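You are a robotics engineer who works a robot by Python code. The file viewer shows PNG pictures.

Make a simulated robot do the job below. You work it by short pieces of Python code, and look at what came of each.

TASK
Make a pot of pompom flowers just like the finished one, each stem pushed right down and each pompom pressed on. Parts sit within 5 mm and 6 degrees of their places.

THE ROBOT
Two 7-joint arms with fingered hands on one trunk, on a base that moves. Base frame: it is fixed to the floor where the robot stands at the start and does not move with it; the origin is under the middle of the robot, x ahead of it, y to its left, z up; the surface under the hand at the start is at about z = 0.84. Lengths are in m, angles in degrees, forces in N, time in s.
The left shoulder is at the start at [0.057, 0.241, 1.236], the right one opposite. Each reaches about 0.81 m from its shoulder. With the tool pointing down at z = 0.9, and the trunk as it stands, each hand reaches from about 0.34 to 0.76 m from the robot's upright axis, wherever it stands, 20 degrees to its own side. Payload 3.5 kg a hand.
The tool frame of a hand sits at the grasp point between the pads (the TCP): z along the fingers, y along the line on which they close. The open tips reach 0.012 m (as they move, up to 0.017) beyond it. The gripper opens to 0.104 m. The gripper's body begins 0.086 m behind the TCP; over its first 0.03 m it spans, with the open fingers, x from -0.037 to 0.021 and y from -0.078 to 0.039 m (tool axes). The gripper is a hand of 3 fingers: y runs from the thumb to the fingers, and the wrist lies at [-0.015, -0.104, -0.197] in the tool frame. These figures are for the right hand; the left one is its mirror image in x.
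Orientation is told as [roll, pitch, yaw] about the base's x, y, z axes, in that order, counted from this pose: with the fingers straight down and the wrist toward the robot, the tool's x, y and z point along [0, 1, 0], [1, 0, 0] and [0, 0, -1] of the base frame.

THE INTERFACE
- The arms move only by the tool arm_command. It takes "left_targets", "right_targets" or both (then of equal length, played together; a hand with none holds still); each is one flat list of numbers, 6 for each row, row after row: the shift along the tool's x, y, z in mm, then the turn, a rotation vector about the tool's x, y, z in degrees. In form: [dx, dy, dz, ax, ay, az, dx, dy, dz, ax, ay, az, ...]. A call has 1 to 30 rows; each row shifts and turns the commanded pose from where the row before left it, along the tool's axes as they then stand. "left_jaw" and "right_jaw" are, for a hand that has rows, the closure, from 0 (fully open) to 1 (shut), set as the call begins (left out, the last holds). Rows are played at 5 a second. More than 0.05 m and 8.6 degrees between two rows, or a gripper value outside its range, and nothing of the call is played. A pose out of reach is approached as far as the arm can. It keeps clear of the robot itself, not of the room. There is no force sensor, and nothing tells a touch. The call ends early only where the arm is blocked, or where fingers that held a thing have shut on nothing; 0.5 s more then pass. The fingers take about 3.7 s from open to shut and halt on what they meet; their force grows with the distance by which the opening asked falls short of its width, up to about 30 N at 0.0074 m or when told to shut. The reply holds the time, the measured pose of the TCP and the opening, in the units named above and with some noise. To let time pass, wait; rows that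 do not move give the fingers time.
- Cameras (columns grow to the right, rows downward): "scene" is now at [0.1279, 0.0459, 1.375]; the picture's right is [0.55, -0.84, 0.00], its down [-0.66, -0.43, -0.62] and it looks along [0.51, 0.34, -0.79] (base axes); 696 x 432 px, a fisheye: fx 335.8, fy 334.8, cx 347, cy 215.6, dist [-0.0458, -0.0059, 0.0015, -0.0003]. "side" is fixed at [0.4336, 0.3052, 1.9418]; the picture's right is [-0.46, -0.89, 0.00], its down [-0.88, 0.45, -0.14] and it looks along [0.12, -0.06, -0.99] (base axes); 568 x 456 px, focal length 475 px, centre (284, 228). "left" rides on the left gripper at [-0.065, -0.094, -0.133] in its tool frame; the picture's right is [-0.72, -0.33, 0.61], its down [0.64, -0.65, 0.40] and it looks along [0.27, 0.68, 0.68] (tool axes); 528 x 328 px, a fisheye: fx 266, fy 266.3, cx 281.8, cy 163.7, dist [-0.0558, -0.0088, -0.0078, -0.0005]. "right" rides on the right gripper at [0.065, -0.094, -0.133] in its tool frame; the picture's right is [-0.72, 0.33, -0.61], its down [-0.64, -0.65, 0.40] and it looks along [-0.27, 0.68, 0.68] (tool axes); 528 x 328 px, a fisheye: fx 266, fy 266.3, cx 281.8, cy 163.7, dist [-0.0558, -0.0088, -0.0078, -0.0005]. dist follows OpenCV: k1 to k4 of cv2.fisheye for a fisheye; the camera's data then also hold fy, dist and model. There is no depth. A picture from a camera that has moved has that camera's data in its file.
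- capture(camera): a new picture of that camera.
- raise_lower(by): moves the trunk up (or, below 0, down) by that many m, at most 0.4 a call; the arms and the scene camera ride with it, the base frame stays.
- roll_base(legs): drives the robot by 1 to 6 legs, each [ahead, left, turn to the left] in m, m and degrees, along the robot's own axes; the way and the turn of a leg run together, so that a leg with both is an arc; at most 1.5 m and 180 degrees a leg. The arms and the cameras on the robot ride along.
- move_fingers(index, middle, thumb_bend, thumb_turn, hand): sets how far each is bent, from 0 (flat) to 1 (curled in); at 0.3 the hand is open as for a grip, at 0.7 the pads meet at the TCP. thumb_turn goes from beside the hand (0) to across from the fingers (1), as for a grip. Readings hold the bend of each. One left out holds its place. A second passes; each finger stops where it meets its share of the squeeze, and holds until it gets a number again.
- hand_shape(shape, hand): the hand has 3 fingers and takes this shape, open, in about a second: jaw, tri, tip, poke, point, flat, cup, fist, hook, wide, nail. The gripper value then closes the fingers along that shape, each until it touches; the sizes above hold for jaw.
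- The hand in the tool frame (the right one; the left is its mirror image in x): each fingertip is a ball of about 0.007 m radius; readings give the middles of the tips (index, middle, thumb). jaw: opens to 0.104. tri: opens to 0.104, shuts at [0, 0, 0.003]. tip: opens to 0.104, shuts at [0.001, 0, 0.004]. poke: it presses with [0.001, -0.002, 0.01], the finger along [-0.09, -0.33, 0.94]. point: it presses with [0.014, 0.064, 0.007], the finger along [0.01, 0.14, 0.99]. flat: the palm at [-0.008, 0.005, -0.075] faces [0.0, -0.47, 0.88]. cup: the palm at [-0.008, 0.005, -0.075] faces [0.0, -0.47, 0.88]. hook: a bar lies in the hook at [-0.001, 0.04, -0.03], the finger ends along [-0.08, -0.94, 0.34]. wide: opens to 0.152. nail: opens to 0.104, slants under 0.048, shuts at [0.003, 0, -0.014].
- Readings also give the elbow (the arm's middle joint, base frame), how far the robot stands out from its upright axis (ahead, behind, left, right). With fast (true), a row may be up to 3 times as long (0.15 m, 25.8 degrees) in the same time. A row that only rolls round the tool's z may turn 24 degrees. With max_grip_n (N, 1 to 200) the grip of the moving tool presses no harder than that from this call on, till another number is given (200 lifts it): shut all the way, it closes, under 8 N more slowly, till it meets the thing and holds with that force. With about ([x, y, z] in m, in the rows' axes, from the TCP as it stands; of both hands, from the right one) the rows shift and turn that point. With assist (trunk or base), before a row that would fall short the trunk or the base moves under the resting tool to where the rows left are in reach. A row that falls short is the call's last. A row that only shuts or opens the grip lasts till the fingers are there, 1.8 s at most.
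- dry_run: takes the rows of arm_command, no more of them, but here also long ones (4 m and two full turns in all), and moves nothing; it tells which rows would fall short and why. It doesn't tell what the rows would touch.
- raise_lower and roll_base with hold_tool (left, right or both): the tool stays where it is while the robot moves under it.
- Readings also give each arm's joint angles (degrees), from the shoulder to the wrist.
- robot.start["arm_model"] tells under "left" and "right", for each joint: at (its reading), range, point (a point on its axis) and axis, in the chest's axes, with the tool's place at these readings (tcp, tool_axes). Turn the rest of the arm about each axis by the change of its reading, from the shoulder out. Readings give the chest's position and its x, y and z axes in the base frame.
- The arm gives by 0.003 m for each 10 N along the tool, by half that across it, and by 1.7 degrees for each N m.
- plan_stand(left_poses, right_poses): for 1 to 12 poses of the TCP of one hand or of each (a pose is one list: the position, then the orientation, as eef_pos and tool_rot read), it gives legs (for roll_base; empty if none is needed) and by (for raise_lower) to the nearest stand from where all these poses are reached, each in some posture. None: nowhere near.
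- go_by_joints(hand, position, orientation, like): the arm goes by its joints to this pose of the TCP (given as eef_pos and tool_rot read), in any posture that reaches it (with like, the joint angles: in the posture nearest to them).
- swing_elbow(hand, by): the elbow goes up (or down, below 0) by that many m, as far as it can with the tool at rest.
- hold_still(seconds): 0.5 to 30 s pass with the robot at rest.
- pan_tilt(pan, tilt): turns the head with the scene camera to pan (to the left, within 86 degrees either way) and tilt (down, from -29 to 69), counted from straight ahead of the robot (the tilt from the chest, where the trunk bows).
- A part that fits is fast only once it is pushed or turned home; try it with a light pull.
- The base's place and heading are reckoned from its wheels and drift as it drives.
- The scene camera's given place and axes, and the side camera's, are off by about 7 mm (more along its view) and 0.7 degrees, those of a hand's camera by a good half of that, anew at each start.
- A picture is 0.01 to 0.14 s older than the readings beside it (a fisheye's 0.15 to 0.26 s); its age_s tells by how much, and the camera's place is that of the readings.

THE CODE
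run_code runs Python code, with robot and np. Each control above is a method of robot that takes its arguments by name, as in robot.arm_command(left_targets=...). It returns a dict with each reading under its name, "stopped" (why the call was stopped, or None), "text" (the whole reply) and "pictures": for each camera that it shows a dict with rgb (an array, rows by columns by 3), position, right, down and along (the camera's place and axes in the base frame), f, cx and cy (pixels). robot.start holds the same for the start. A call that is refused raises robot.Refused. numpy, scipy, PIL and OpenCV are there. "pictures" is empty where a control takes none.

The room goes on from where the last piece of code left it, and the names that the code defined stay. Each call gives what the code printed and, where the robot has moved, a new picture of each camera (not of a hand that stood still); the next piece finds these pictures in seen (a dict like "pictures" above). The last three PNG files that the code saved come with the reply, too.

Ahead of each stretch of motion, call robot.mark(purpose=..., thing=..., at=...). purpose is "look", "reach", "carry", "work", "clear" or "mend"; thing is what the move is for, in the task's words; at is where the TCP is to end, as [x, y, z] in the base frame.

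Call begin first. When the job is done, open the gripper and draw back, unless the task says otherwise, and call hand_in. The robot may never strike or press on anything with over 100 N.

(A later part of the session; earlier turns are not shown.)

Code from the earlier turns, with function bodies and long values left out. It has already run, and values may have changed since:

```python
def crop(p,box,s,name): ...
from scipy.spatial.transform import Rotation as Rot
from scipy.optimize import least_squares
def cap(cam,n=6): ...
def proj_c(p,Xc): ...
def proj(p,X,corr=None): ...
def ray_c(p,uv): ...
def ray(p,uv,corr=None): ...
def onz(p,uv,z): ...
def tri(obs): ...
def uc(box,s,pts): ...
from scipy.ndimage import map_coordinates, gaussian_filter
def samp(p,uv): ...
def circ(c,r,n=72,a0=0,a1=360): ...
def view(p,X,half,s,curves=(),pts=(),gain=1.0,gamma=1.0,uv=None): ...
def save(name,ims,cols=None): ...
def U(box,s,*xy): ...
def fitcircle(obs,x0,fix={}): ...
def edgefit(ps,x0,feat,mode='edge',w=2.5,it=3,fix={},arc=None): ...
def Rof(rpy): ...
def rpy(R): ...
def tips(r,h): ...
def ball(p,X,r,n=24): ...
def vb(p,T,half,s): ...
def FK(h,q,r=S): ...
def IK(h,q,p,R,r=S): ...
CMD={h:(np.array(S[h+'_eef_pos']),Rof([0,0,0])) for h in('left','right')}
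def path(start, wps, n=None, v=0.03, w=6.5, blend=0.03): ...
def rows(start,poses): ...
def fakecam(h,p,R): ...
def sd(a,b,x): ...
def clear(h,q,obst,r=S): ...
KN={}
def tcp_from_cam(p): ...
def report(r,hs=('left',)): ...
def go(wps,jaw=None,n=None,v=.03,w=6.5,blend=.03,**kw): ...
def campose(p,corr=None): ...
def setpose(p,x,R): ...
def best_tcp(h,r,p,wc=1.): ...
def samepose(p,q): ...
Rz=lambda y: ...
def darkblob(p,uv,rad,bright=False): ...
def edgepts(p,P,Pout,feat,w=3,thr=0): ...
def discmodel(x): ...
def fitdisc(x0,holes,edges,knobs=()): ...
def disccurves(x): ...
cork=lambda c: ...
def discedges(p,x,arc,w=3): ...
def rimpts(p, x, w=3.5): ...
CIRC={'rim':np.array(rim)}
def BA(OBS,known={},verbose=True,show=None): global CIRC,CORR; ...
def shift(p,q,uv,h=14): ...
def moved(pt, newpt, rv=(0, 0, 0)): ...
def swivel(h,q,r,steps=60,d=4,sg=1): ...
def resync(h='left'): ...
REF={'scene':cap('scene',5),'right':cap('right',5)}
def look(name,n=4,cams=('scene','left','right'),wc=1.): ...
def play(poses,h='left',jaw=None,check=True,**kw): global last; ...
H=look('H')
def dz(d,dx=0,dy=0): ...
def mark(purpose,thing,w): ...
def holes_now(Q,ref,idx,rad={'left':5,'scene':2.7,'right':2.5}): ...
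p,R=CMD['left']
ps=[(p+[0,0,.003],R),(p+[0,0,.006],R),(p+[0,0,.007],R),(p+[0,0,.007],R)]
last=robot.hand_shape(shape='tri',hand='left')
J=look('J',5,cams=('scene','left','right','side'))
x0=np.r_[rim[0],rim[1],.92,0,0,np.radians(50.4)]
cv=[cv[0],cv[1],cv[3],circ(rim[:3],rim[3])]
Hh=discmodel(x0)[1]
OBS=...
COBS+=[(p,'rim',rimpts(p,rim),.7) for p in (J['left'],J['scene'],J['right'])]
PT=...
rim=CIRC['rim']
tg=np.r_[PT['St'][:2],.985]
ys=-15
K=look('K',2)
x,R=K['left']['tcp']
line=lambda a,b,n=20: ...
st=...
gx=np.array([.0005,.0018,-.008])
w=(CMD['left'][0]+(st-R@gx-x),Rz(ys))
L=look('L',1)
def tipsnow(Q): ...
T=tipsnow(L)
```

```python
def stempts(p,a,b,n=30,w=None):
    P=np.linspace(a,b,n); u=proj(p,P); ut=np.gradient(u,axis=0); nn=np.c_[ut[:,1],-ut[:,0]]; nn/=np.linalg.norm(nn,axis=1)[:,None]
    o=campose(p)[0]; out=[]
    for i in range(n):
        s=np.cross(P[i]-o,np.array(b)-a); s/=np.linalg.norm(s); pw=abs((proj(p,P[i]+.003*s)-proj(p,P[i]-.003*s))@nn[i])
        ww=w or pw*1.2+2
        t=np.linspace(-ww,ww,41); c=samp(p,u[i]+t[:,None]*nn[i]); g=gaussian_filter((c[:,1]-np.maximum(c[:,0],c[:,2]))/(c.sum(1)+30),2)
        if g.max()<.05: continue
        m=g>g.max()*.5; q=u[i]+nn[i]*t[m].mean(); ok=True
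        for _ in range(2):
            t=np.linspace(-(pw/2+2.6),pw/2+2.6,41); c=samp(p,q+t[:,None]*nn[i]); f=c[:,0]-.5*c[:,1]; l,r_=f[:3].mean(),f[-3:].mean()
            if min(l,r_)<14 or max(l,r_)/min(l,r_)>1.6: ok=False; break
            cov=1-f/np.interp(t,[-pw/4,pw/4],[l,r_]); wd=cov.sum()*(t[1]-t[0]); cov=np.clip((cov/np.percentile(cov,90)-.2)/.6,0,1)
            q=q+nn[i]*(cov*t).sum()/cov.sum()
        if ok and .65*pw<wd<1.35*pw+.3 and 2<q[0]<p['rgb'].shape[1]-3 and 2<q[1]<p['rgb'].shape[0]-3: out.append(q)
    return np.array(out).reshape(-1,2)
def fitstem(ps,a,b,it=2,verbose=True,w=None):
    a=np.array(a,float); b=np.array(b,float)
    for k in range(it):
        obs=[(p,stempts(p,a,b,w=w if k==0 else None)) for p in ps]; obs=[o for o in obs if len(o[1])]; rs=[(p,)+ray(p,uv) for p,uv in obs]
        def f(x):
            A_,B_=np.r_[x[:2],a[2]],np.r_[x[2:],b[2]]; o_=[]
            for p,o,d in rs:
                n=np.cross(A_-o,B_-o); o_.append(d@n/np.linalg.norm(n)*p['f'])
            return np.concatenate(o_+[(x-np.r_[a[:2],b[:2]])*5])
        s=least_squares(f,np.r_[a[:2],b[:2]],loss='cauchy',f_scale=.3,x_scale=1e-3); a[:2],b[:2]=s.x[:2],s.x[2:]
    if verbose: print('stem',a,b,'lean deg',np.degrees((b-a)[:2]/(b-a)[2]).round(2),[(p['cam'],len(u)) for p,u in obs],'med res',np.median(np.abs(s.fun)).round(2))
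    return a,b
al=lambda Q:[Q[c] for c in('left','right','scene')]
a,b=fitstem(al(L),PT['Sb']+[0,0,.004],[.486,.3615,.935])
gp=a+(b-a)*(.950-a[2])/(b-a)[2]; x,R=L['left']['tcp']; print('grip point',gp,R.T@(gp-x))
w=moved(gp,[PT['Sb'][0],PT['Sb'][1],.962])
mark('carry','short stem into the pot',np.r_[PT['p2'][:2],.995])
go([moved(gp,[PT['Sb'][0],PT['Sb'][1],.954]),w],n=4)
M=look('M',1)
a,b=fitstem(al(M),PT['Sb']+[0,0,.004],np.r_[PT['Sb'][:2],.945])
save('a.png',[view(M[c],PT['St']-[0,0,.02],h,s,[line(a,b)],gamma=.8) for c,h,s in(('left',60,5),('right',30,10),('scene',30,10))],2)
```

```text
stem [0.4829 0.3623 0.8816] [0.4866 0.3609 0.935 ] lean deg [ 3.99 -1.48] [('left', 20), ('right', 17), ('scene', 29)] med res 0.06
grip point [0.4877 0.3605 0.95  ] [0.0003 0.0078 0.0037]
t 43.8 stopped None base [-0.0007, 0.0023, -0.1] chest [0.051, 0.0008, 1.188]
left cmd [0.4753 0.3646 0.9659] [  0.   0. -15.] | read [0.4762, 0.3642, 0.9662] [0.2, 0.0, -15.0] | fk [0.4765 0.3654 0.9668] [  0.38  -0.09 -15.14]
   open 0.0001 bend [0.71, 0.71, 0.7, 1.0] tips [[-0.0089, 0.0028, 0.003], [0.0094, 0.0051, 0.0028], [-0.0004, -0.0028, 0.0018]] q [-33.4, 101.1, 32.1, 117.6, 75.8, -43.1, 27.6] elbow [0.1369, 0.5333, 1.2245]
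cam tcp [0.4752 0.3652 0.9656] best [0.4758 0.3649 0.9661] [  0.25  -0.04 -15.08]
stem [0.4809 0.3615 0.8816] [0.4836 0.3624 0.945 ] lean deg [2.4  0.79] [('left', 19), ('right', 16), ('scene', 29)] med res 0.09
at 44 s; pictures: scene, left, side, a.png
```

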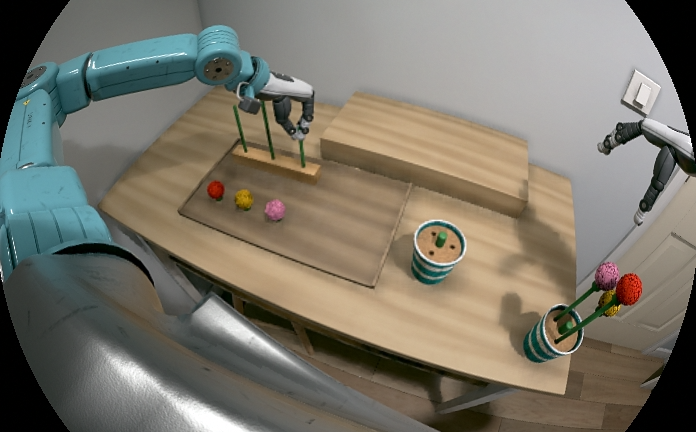

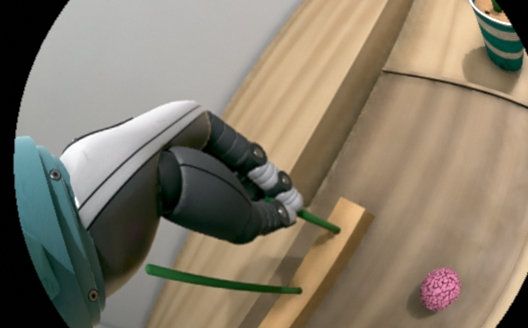

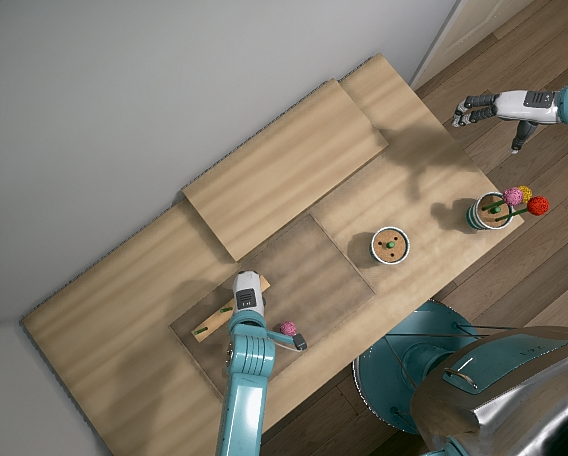

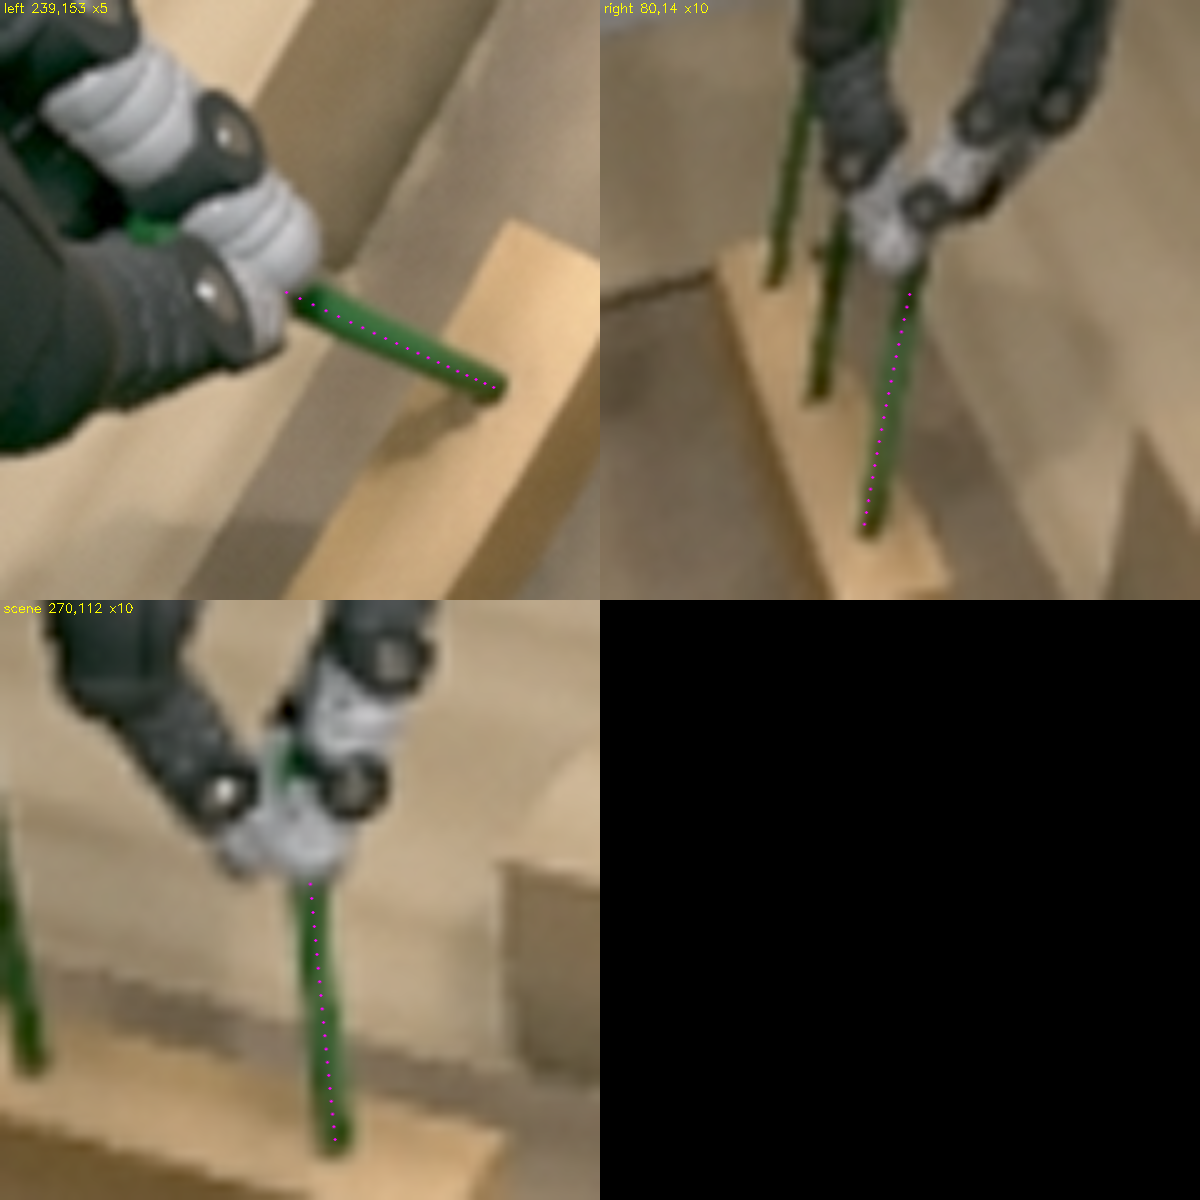

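```python
last=robot.hold_still(seconds=2); report(last)
N=look('N',1)
for Q in(L,M,N):
    x,R=Q['left']['tcp']; u=stempts(Q['left'],x+R@[0,.008,.028],x+R@[0,.007,.075],12); k=np.polyfit(u[:,0]-302,u[:,1],1); print(len(u),k)
save('a.png',[view(Q['left'],0,45,5,gamma=.7,uv=(298,210)) for Q in (L,M,N)],3)
```

```text
t 45.8 stopped None base [-0.0007, 0.0023, -0.1] chest [0.0509, 0.0008, 1.188]
left cmd [0.4753 0.3646 0.9659] [  0.   0. -15.] | read [0.4762, 0.3642, 0.966] [0.2, 0.0, -15.0] | fk [0.4757 0.3656 0.9654] [  0.34   0.1  -15.12]
   open 0.0001 bend [0.71, 0.71, 0.7, 1.0] tips [[-0.0089, 0.0028, 0.003], [0.0094, 0.0051, 0.0028], [-0.0004, -0.0028, 0.0018]] q [-33.5, 101.1, 32.0, 117.6, 75.8, -43.1, 27.6] elbow [0.1369, 0.5333, 1.2245]
cam tcp [0.4752 0.3652 0.9653] best [0.4756 0.3649 0.9657] [  0.24   0.02 -15.08]
9 [  0.5457 216.4663]
10 [  0.4641 213.7515]
10 [  0.4652 213.7112]
at 46 s; pictures: scene, side, a.png
```

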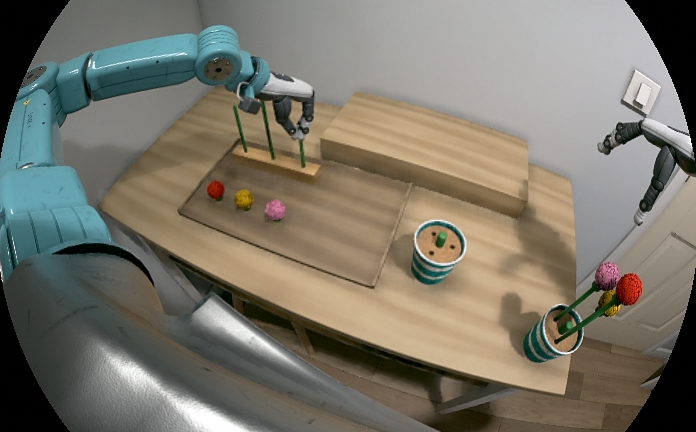

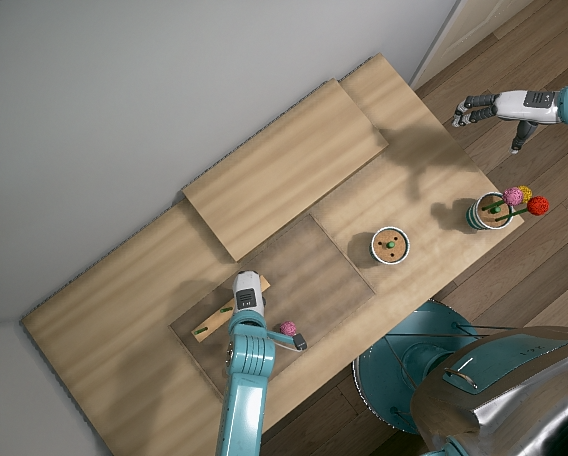

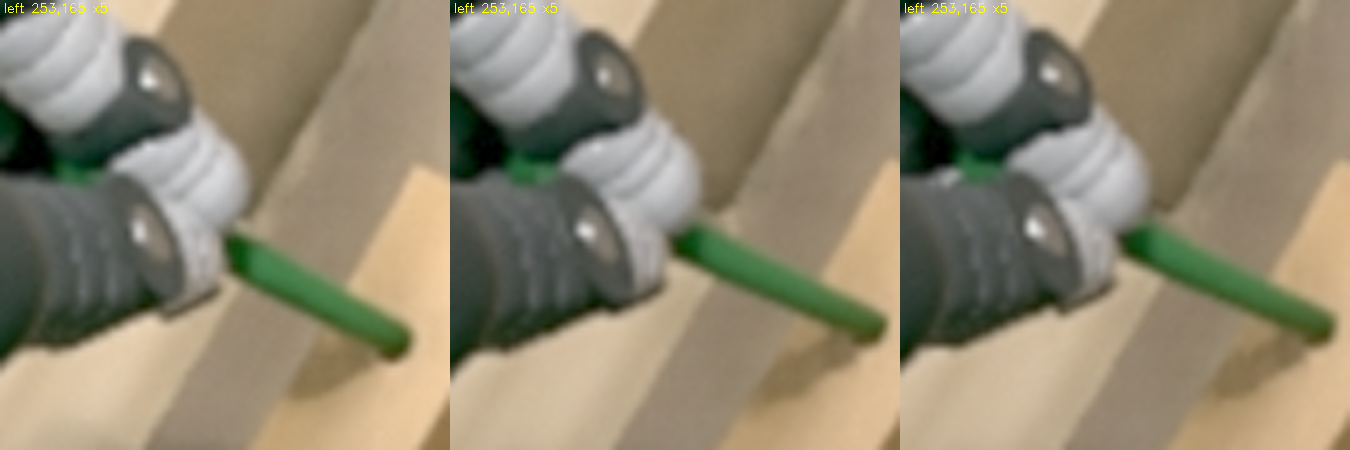

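```python
p,R=CMD['left']; Rp=Rz(-75); g=np.array([.0003,.008,0])
hov=np.r_[PT['p2'][:2],1.055]-Rp@g
mark('carry','short stem into the pot',np.r_[hov[:2],.995])
go([(p+[0,0,.075],R),(np.r_[.465,.27,1.075],Rz(-33)),(hov+[0,0,.015],Rp),(hov,Rp)],blend=.04)
Q=O1=look('O',2)
x,R=Q['left']['tcp']
a,b=fitstem(al(Q),x+R@[0,.008,.095],x+R@[0,.008,.02],w=14,it=3)
save('a.png',[view(Q[c],(a+b)/2-[0,0,.02],h,s,[line(a,b)],pts=[PT['p0'],PT['p1'],PT['p2']],gamma=.8) for c,h,s in(('left',50,6),('right',50,6),('scene',50,6))],2)
```

```text
t 50.3 stopped None base [-0.0007, 0.0023, -0.1] chest [0.0508, 0.0007, 1.1884]
left cmd [0.4349 0.0486 1.055 ] [  0.   0. -75.] | read [0.4333, 0.0486, 1.0546] [-0.1, 0.2, -75.2] | fk [0.4332 0.0495 1.0537] [ -0.12   0.22 -75.21]
   open 0.0001 bend [0.69, 0.71, 0.7, 1.0] tips [[-0.0089, 0.0031, 0.0035], [0.0094, 0.0051, 0.0028], [-0.0001, -0.0034, 0.0028]] q [-48.5, 144.7, 62.2, 113.2, 119.8, -37.6, -11.4] elbow [0.2991, 0.3955, 1.3181]
cam tcp [0.4336 0.0488 1.0526] best [0.4338 0.0489 1.054 ] [ -0.07   0.14 -75.14]
stem [0.4198 0.0117 0.9589] [0.432  0.0327 1.0339] lean deg [ 9.32 16.01] [('left', 26), ('right', 17), ('scene', 30)] med res 0.06
at 50 s; pictures: scene, left, side, a.png
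```

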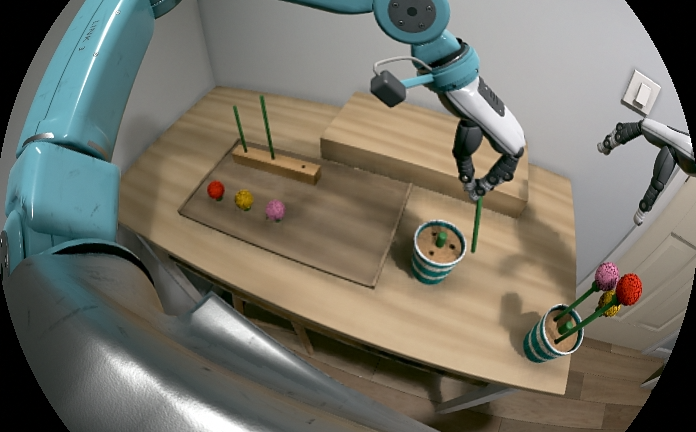

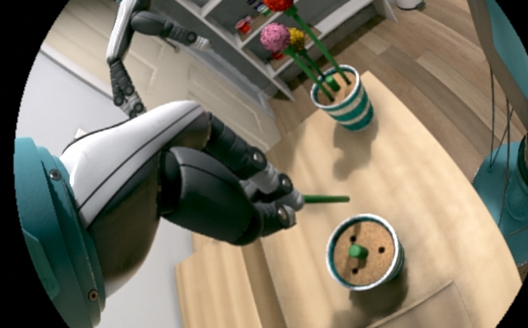

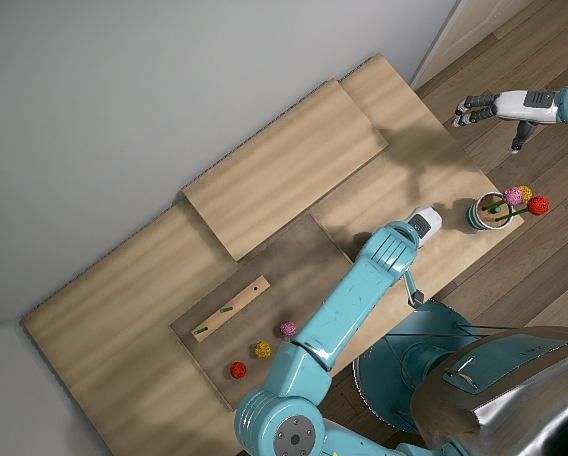

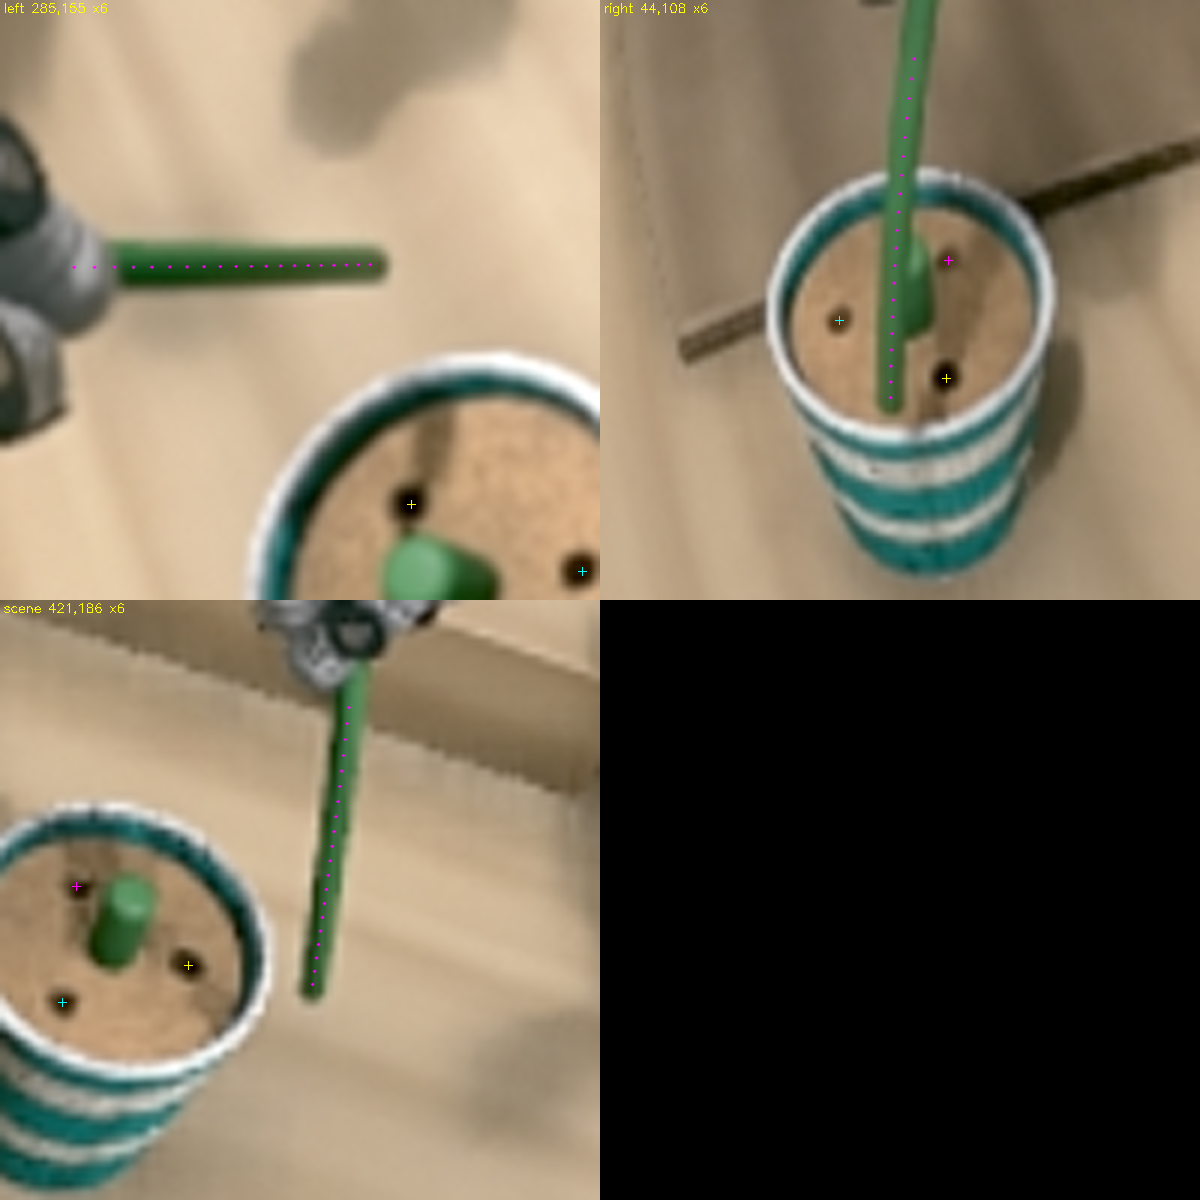

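```python
def stemend(ps,a,b,lo=-.02,hi=.03,verbose=True,rr=.0024):
    # end of the stem beyond a (a is the end nearer the tip)
    d=(a-b)/np.linalg.norm(a-b); s=np.linspace(lo,hi,201); out=[]
    for p in ps:
        c=samp(p,proj(p,a+s[:,None]*d)); f=c[:,0]-.5*c[:,1]; g=np.gradient(gaussian_filter(f,3)); green=(c[:,1]>c[:,0]*1.15)
        k0=np.where(~green&(np.arange(201)>5))[0]; k0=k0[0] if len(k0) else 200; k=max(0,k0-12)+g[max(0,k0-12):k0+14].argmax()
        l=a-campose(p)[0]; l/=np.linalg.norm(l); ca=abs(l@d); out.append(s[k]-rr*ca/np.sqrt(1-ca*ca))
    if verbose: print('end offsets',np.round(out,4))
    return a+np.median(out)*d
tip=stemend(al(Q),a,b); d=(b-a)/np.linalg.norm(b-a); print('tip',tip,'in tool',R.T@(tip-x),R.T@d)
def upright(tip,d,to,yaw=0,frac=1.):
    ax=np.cross(d,[0,0,1]); ang=np.arcsin(np.linalg.norm(ax)); Qr=Rot.from_euler('z',yaw,degrees=True)*Rot.from_rotvec(ax/(np.linalg.norm(ax)+1e-12)*ang*frac)
    return moved(tip,to,np.degrees(Qr.as_rotvec()))
for frac in(1,.8,.65):
    for dy in(-15,-30,-45,-60):
        ws=[upright(tip,d,PT['p2']+[0,0,z],dy,frac) for z in(.03,.004,-.035)]
        t=robot.dry_run(left_targets=rows(CMD['left'],path(CMD['left'],ws)))['text'].split('\n')[0]
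        print(frac,dy,rpy(ws[-1][1]).round(),(ws[-1][0]+ws[-1][1]@[.015,-.104,-.197]).round(3),t[:150])
```

```text
end offsets [0.0019 0.0026 0.003 ]
tip [0.4194 0.0111 0.9565] in tool [-0.0235  0.0331  0.0974] [ 0.2167 -0.2197 -0.9512]
1 -15 [ 13.  13. -89.] [0.408 0.109 1.204] left hand would fall short: row 9 (row 9: joint 1, 2 at its end (1 is at the shoulder); short by 0.008 m and 0.0 degrees; another posture of the arm r
1 -30 [  13.   13. -104.] [0.427 0.114 1.204] left hand would fall short: row 8, 11 (row 8: joint 1, 2 at its end (1 is at the shoulder); short by 0.005 m and 4.0 degrees; another posture of the a
1 -45 [  13.   13. -119.] [0.446 0.114 1.204] left hand would fall short: row 9, 10, 12 (row 9: joint 1, 2 at its end (1 is at the shoulder); short by 0.002 m and 4.0 degrees; another posture of t
1 -60 [  13.   13. -134.] [0.465 0.11  1.204] left hand would fall short: row 10, 11, 12, 13, 16 (row 10: joint 1, 2 at its end (1 is at the shoulder); short by 0.002 m and 6.0 degrees; another po
0.8 -15 [ 10.  10. -89.] [0.422 0.123 1.202] every row is in reach
0.8 -30 [  10.   10. -104.] [0.444 0.124 1.202] left hand would fall short: row 8, 11 (row 8: joint 1, 2 at its end (1 is at the shoulder); short by 0.003 m and 2.0 degrees; another posture of the a
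0.8 -45 [  10.   10. -119.] [0.465 0.119 1.202] left hand would fall short: row 9, 10, 12 (row 9: joint 1, 2 at its end (1 is at the shoulder); short by 0.002 m and 6.0 degrees; another posture of t
0.8 -60 [  10.   10. -134.] [0.485 0.109 1.202] left hand would fall short: row 9, 10, 11, 12, 13, 16 (row 9: joint 1, 2 at its end (1 is at the shoulder); short by 0.003 m and 3.0 degrees; another 
0.65 -15 [  8.   8. -89.] [0.433 0.133 1.199] every row is in reach
0.65 -30 [   8.    8. -104.] [0.457 0.131 1.199] left hand would fall short: row 9 (row 9: joint 1, 2 at its end (1 is at the shoulder); short by 0.012 m and 0.0 degrees; another posture of the arm r
0.65 -45 [   8.    8. -119.] [0.48  0.123 1.199] left hand would fall short: row 9, 10, 12 (row 9: joint 1, 2 at its end (1 is at the shoulder); short by 0.002 m and 5.0 degrees; another posture of t
0.65 -60 [   8.    8. -134.] [0.499 0.109 1.199] left hand would fall short: row 9, 10, 11, 12, 15, 18 (row 9: joint 1, 2 at its end (1 is at the shoulder); short by 0.003 m and 6.0 degrees; another
at 50 s; pictures: scene, side
```

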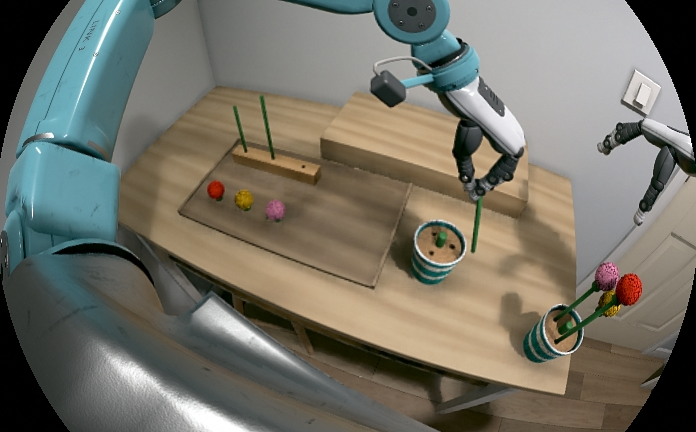

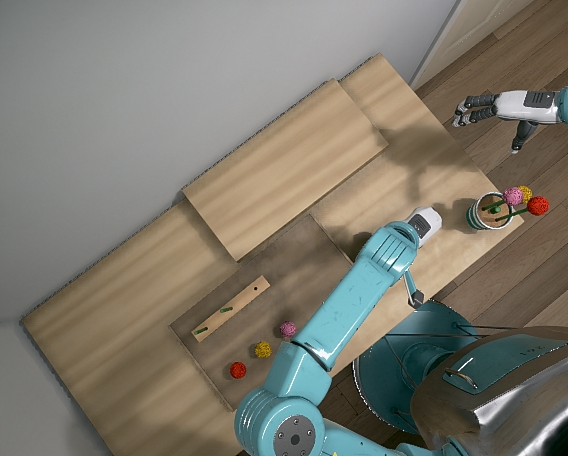

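```python
for frac in(1,.9):
    for dy in(-7,0,8,16,25,35):
        ws=[upright(tip,d,PT['p2']+[0,0,z],dy,frac) for z in(.03,.004,-.035)]
        t=robot.dry_run(left_targets=rows(CMD['left'],path(CMD['left'],ws)))['text'].split('\n')[0]
        fc=fakecam('left',*ws[1]); o=campose(REF['scene'])[0]; wr=ws[1][0]+ws[1][1]@[.015,-.104,-.197]
        print(frac,dy,rpy(ws[-1][1]).round(),wr.round(3),'cam',fc['position'].round(3),'LOS gap',round(sd(o,PT['p2'],fc['position']),3),round(sd(o,PT['p2'],wr),3),t[:110])
```

```text
1 -7 [ 13.  13. -81.] [0.399 0.104 1.243] cam [0.335 0.101 1.162] LOS gap 0.087 0.173 left hand would fall short: row 7 (row 7: joint 1, 2 at its end (1 is at the shoulder); short by 0.012 m and 0
1 0 [ 13.  13. -74.] [0.392 0.099 1.243] cam [0.328 0.088 1.162] LOS gap 0.075 0.166 left hand would fall short: row 5, 8 (row 5: joint 1, 2 at its end (1 is at the shoulder); short by 0.015 m an
1 8 [ 13.  13. -66.] [0.384 0.092 1.243] cam [0.323 0.073 1.162] LOS gap 0.061 0.157 left hand would fall short: row 5, 6, 8 (row 5: joint 1, 2 at its end (1 is at the shoulder); short by 0.004 m
1 16 [ 13.  13. -58.] [0.377 0.084 1.243] cam [0.319 0.056 1.162] LOS gap 0.052 0.15 left hand would fall short: row 5, 6, 7, 9 (row 5: joint 1, 2 at its end (1 is at the shoulder); short by 0.00
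1 25 [ 13.  13. -49.] [0.371 0.074 1.243] cam [0.319 0.038 1.162] LOS gap 0.048 0.142 left hand would fall short: row 6, 7, 8, 9, 11 (row 6: joint 1, 2 at its end (1 is at the shoulder); short by 
1 35 [ 13.  13. -39.] [0.367 0.062 1.243] cam [0.321 0.017 1.162] LOS gap 0.054 0.136 left hand would fall short: row 7, 8, 9, 10, 11 (row 7: joint 1, 2 at its end (1 is at the shoulder); short by
0.9 -7 [ 12.  11. -81.] [0.405 0.112 1.242] cam [0.339 0.107 1.163] LOS gap 0.094 0.18 left hand would fall short: row 7 (row 7: joint 1, 2 at its end (1 is at the shoulder); short by 0.02 m and 0.
0.9 0 [ 12.  11. -74.] [0.397 0.108 1.242] cam [0.332 0.095 1.163] LOS gap 0.081 0.172 left hand would fall short: row 5 (row 5: joint 1, 2 at its end (1 is at the shoulder); short by 0.01 m and 1.
0.9 8 [ 12.  11. -66.] [0.388 0.101 1.242] cam [0.326 0.08  1.163] LOS gap 0.068 0.163 left hand would fall short: row 5, 8 (row 5: joint 1, 2 at its end (1 is at the shoulder); short by 0.014 m an
0.9 16 [ 12.  11. -58.] [0.38  0.094 1.242] cam [0.321 0.064 1.163] LOS gap 0.056 0.154 left hand would fall short: row 6, 9 (row 6: joint 1, 2 at its end (1 is at the shoulder); short by 0.015 m an
0.9 25 [ 12.  11. -49.] [0.372 0.084 1.242] cam [0.319 0.045 1.163] LOS gap 0.049 0.145 left hand would fall short: row 6, 7, 9 (row 6: joint 1, 2 at its end (1 is at the shoulder); short by 0.0 m a
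0.9 35 [ 12.  11. -39.] [0.366 0.072 1.242] cam [0.32  0.025 1.163] LOS gap 0.051 0.137 left hand would fall short: row 7, 8, 9, 10, 11 (row 7: joint 1, 2 at its end (1 is at the shoulder); short by
at 50 s; pictures: scene, side
```

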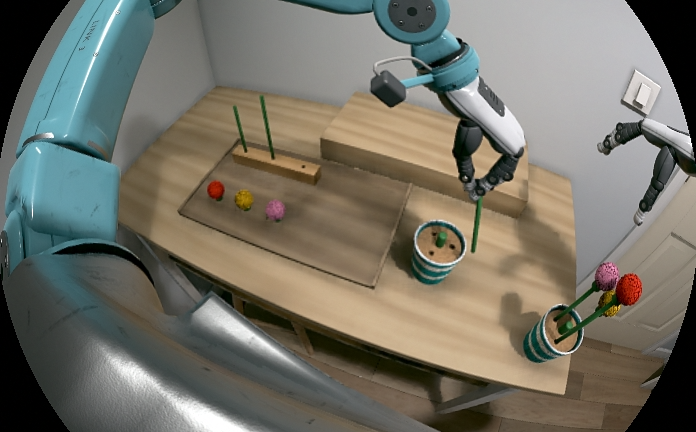

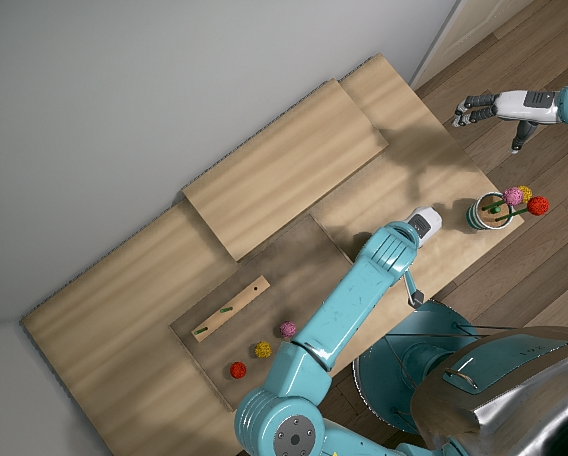

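```python
def aim(tip,d,to,lean=(0,0),yaw=0):
    Qy=Rot.from_euler('z',yaw,degrees=True); d1=Qy.apply(d); t=np.r_[np.radians(lean),1]; t/=np.linalg.norm(t)
    ax=np.cross(d1,t); ang=np.arcsin(np.linalg.norm(ax))
    return moved(tip,to,np.degrees((Rot.from_rotvec(ax/(np.linalg.norm(ax)+1e-12)*ang)*Qy).as_rotvec()))
ws=[aim(tip,d,PT['p2']+[0,dy,z],(0,4),-12) for dy,z in((.002,.032),(.0005,.008))]
print(robot.dry_run(left_targets=rows(CMD['left'],path(CMD['left'],ws+[(ws[1][0]+[0,-.010,-.015],ws[1][1]),(ws[1][0]+[0,-.010,-.045],ws[1][1])])))['text'])
mark('carry','short stem into the pot',ws[1][0]+[0,-.007,-.034])
go(ws,v=.018,w=4)
tipT,dT=R.T@(tip-x),R.T@d
def stemlook(name,n=3,Lv=.07,w=8,holes=('p0','p1','p2')):
    global Q,x,R,a,b,tip,d,tipT,dT
    Q=look(name,n); x,R=Q['left']['tcp']; t0=x+R@tipT; d0=R@dT
    a,b=fitstem(al(Q),t0+.006*d0,t0+Lv*d0,w=w,it=3); tip=stemend(al(Q),a,b,lo=-.004); d=(b-a)/np.linalg.norm(b-a)
    print('tip',tip,'in tool',R.T@(tip-x),'was',tipT); tipT,dT=R.T@(tip-x),R.T@d
    save('a.png',[view(Q[c],tip,h,s,[line(tip,b),circ(tip,.003,12)],pts=[PT[k] for k in holes],gamma=.8) for c,h,s in(('left',33,9),('right',25,12),('scene',25,12))]+[view(Q['left'],0,60,5,uv=(305,210),gamma=.8)],2)
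stemlook('P')
```

```text
every row is in reach
left fingertips at the last pose, as now bent (base frame): [[0.43, 0.045, 0.981], [0.447, 0.044, 0.985], [0.438, 0.051, 0.985]]
t 52.8 stopped None base [-0.0007, 0.0023, -0.1] chest [0.0507, 0.0008, 1.1884]
left cmd [0.4385 0.0583 1.0327] [ 12.58   8.54 -85.22] | read [0.4374, 0.0581, 1.0315] [12.1, 8.8, -85.6] | fk [0.437  0.0592 1.0319] [ 12.17   8.83 -85.62]
   open 0.0001 bend [0.69, 0.71, 0.7, 1.0] tips [[-0.0089, 0.0031, 0.0035], [0.0094, 0.0051, 0.0028], [-0.0001, -0.0034, 0.0028]] q [-52.5, 146.7, 66.8, 116.0, 103.4, -44.8, -12.2] elbow [0.3072, 0.3829, 1.3068]
cam tcp [0.4379 0.0585 1.0321] best [0.4377 0.0586 1.032 ] [ 12.29   8.73 -85.52]
stem [0.4365 0.0399 0.934 ] [0.4366 0.0455 0.9978] lean deg [0.08 4.96] [('left', 19), ('right', 9), ('scene', 16)] med res 0.11
end offsets [0.0077 0.0099 0.0051]
tip [0.4365 0.0393 0.9263] in tool [-0.0243  0.035   0.0987] was [-0.0235  0.0331  0.0974]
at 53 s; pictures: scene, left, side, a.png
```

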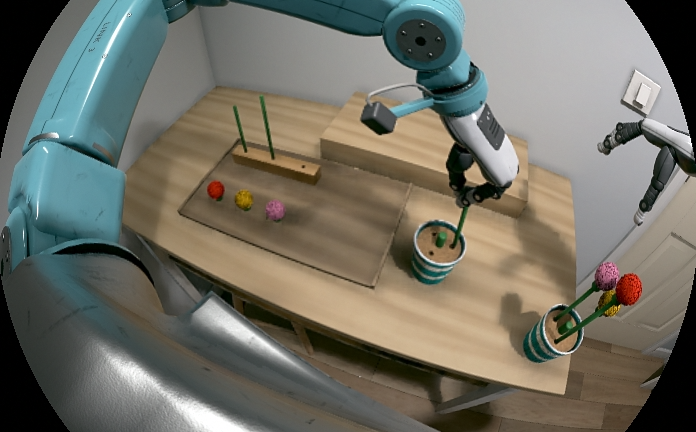

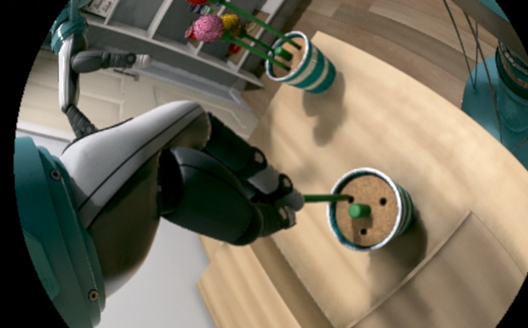

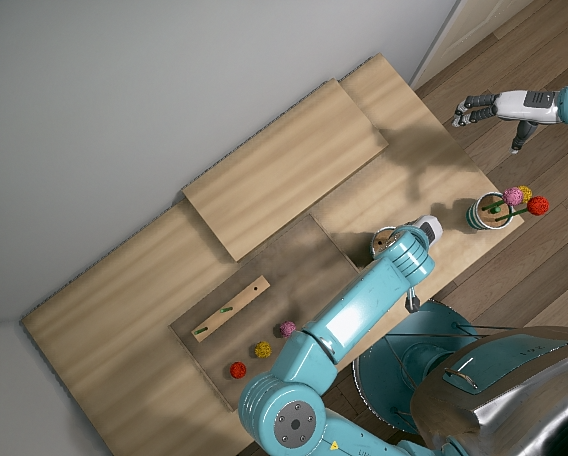

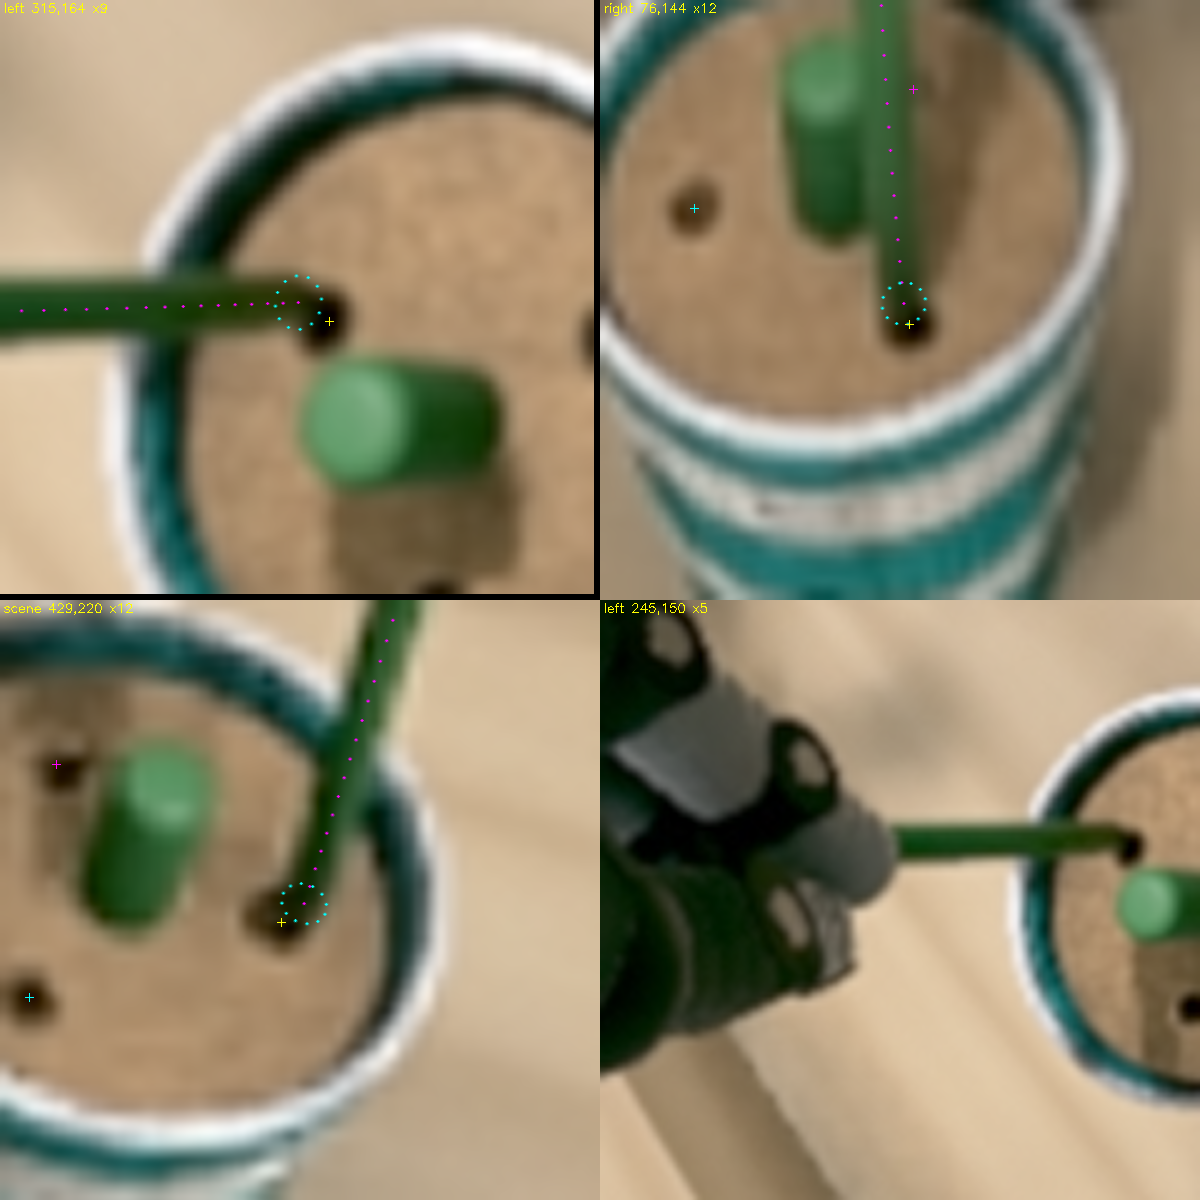

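```python
go([dz(-.003,.0008,.0019),dz(-.0125,.0008,.0016)],n=6,v=.005,blend=.001)
Q=look('R',2); x,R=Q['left']['tcp']; t0=x+R@tipT; d0=R@dT
a,b=fitstem(al(Q),t0+.010*d0,t0+.075*d0,w=8,it=3); d=(b-a)/np.linalg.norm(b-a); print('expected tip',t0,'at cork top',a+d*(PT['p2'][2]-a[2])/d[2]-PT['p2'])
save('a.png',[view(Q[c],PT['p2'],h,s,[line(a,b)],pts=[PT[k] for k in('p0','p1','p2')],gamma=.8) for c,h,s in(('left',33,9),('right',25,12),('scene',25,12))]+[view(Q['scene'],x,25,12,gamma=.6)],2)
```

```text
t 54.4 stopped None base [-0.0007, 0.0023, -0.1] chest [0.0509, 0.0008, 1.1883]
left cmd [0.4393 0.0599 1.0202] [ 12.58   8.54 -85.22] | read [0.4385, 0.0603, 1.0185] [12.1, 8.8, -85.6] | fk [0.4374 0.0608 1.0186] [ 12.11   8.78 -85.65]
   open 0.0001 bend [0.69, 0.71, 0.7, 1.0] tips [[-0.0089, 0.0031, 0.0035], [0.0094, 0.0051, 0.0028], [-0.0001, -0.0034, 0.0028]] q [-53.5, 146.7, 65.4, 116.5, 101.4, -43.2, -11.5] elbow [0.3133, 0.383, 1.3012]
cam tcp [0.4385 0.0604 1.018 ] best [0.4384 0.0604 1.0188] [ 12.28   8.73 -85.52]
stem [0.4372 0.0417 0.9231] [0.4376 0.0472 0.9878] lean deg [0.36 4.89] [('left', 18), ('right', 10), ('scene', 18)] med res 0.09
expected tip [0.4372 0.0411 0.9131] at cork top [-0.0001  0.0005  0.    ]
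at 54 s; pictures: scene, left, side, a.png
```

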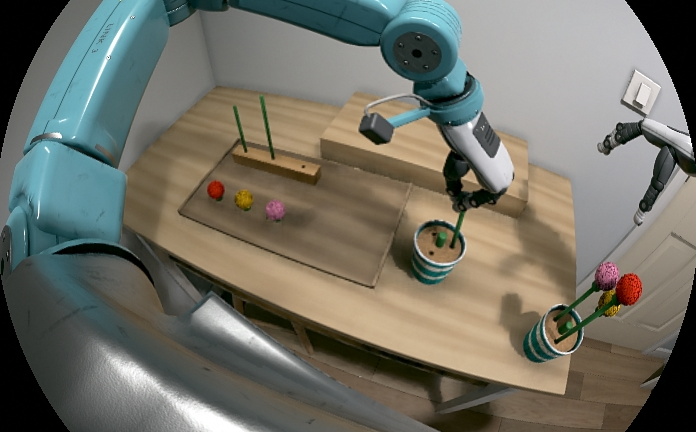

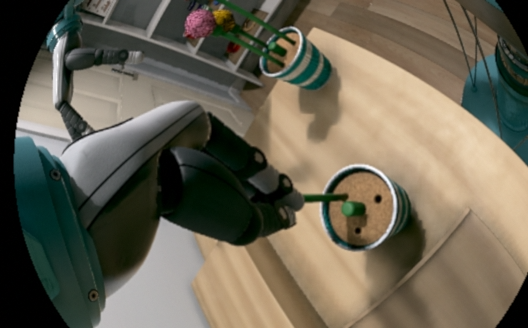

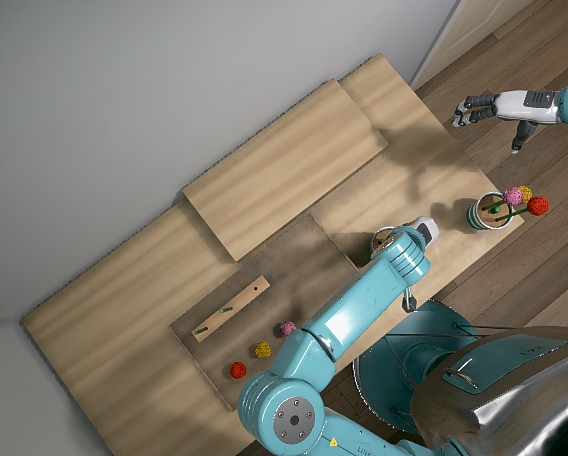

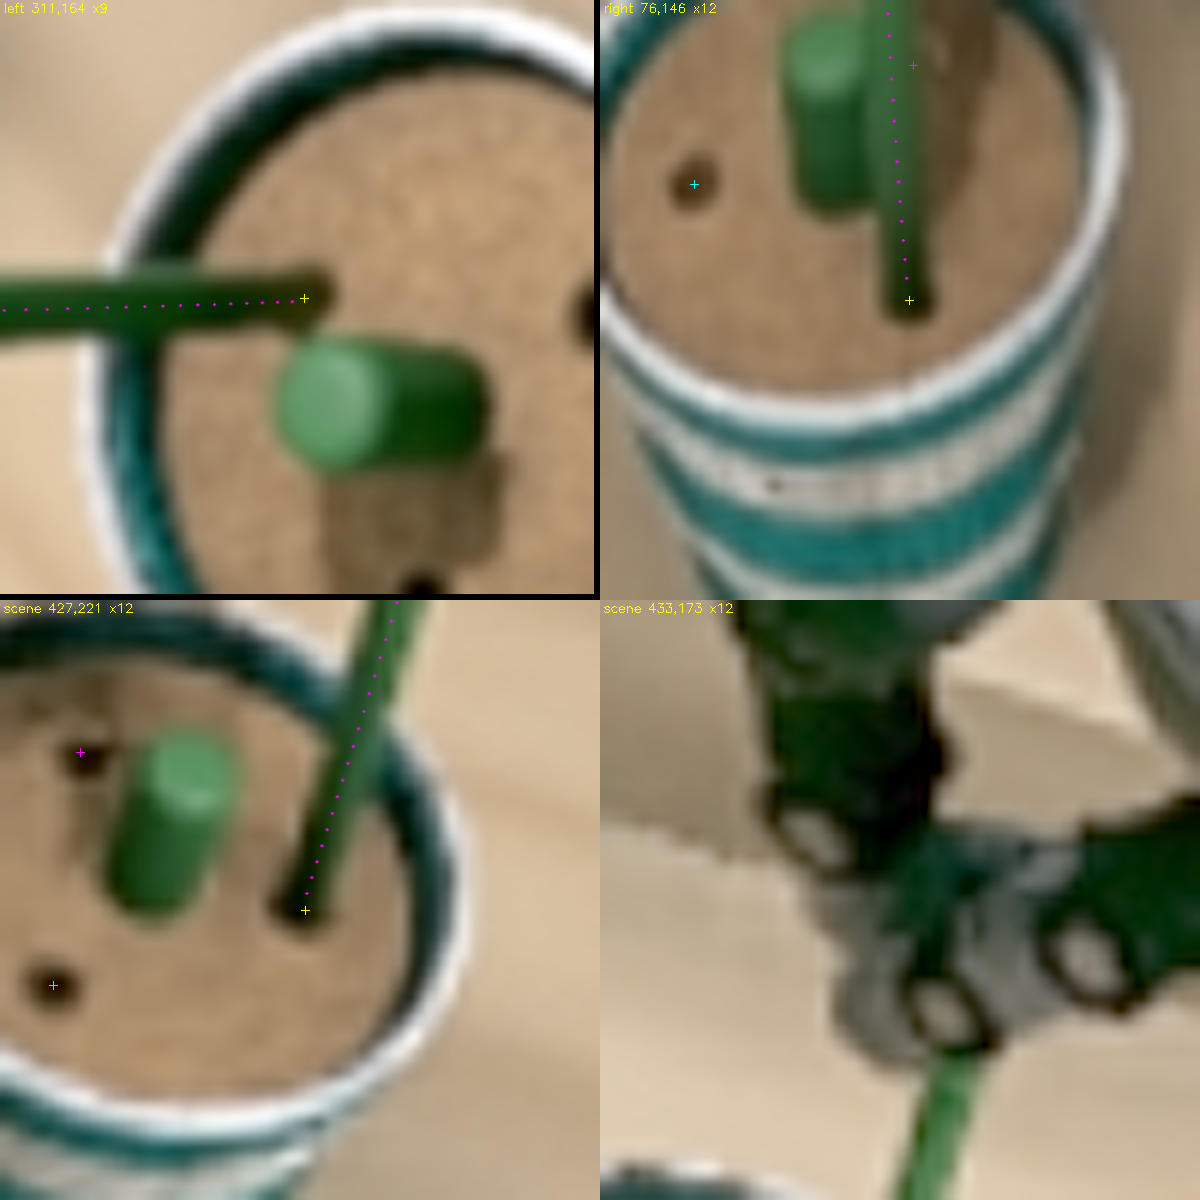

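```python
QR=Q
w=dz(-.019,-.0005,-.0083); mark('work','push the short stem down',w)
go([dz(-.004,-.0005,-.0078),w],n=8,v=.005,blend=.002)
Q=look('S',2); x,R=Q['left']['tcp']
a,b=fitstem(al(Q),PT['p2']+[0,0,.004],PT['p2']+[0,0,.06],w=8,it=3); d=(b-a)/np.linalg.norm(b-a)
save('a.png',[view(q['left'],0,45,5,uv=(300,205),gamma=.6) for q in(QR,Q)]+[view(Q['right'],x-[0,0,.03],45,5,gamma=.6)]+[view(q['scene'],q['left']['tcp'][0],25,9,gamma=.5) for q in(QR,Q)]+[view(Q['scene'],PT['p2'],25,9,[line(a,b)],pts=[PT[k] for k in('p0','p1','p2')])],3)
```

```text
t 56.2 stopped None base [-0.0007, 0.0023, -0.1] chest [0.0527, -0.0008, 1.187]
left cmd [0.4388 0.0516 1.0012] [ 12.58   8.54 -85.22] | read [0.4382, 0.0504, 1.0003] [12.3, 8.7, -85.7] | fk [0.4383 0.0504 1.001 ] [ 12.19   8.65 -85.67]
   open 0.0001 bend [0.69, 0.71, 0.7, 1.0] tips [[-0.0089, 0.0031, 0.0035], [0.0094, 0.0051, 0.0028], [-0.0001, -0.0034, 0.0028]] q [-60.2, 146.8, 70.3, 116.5, 94.5, -46.1, -7.7] elbow [0.3251, 0.3833, 1.2724]
cam tcp [0.4371 0.0524 1.0005] best [0.4381 0.0512 1.0008] [ 12.34   8.66 -85.56]
stem [0.4369 0.0404 0.9235] [0.4361 0.0417 0.9795] lean deg [-0.86  1.25] [('left', 16), ('right', 8), ('scene', 14)] med res 0.14
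at 56 s; pictures: scene, left, side, a.png
```

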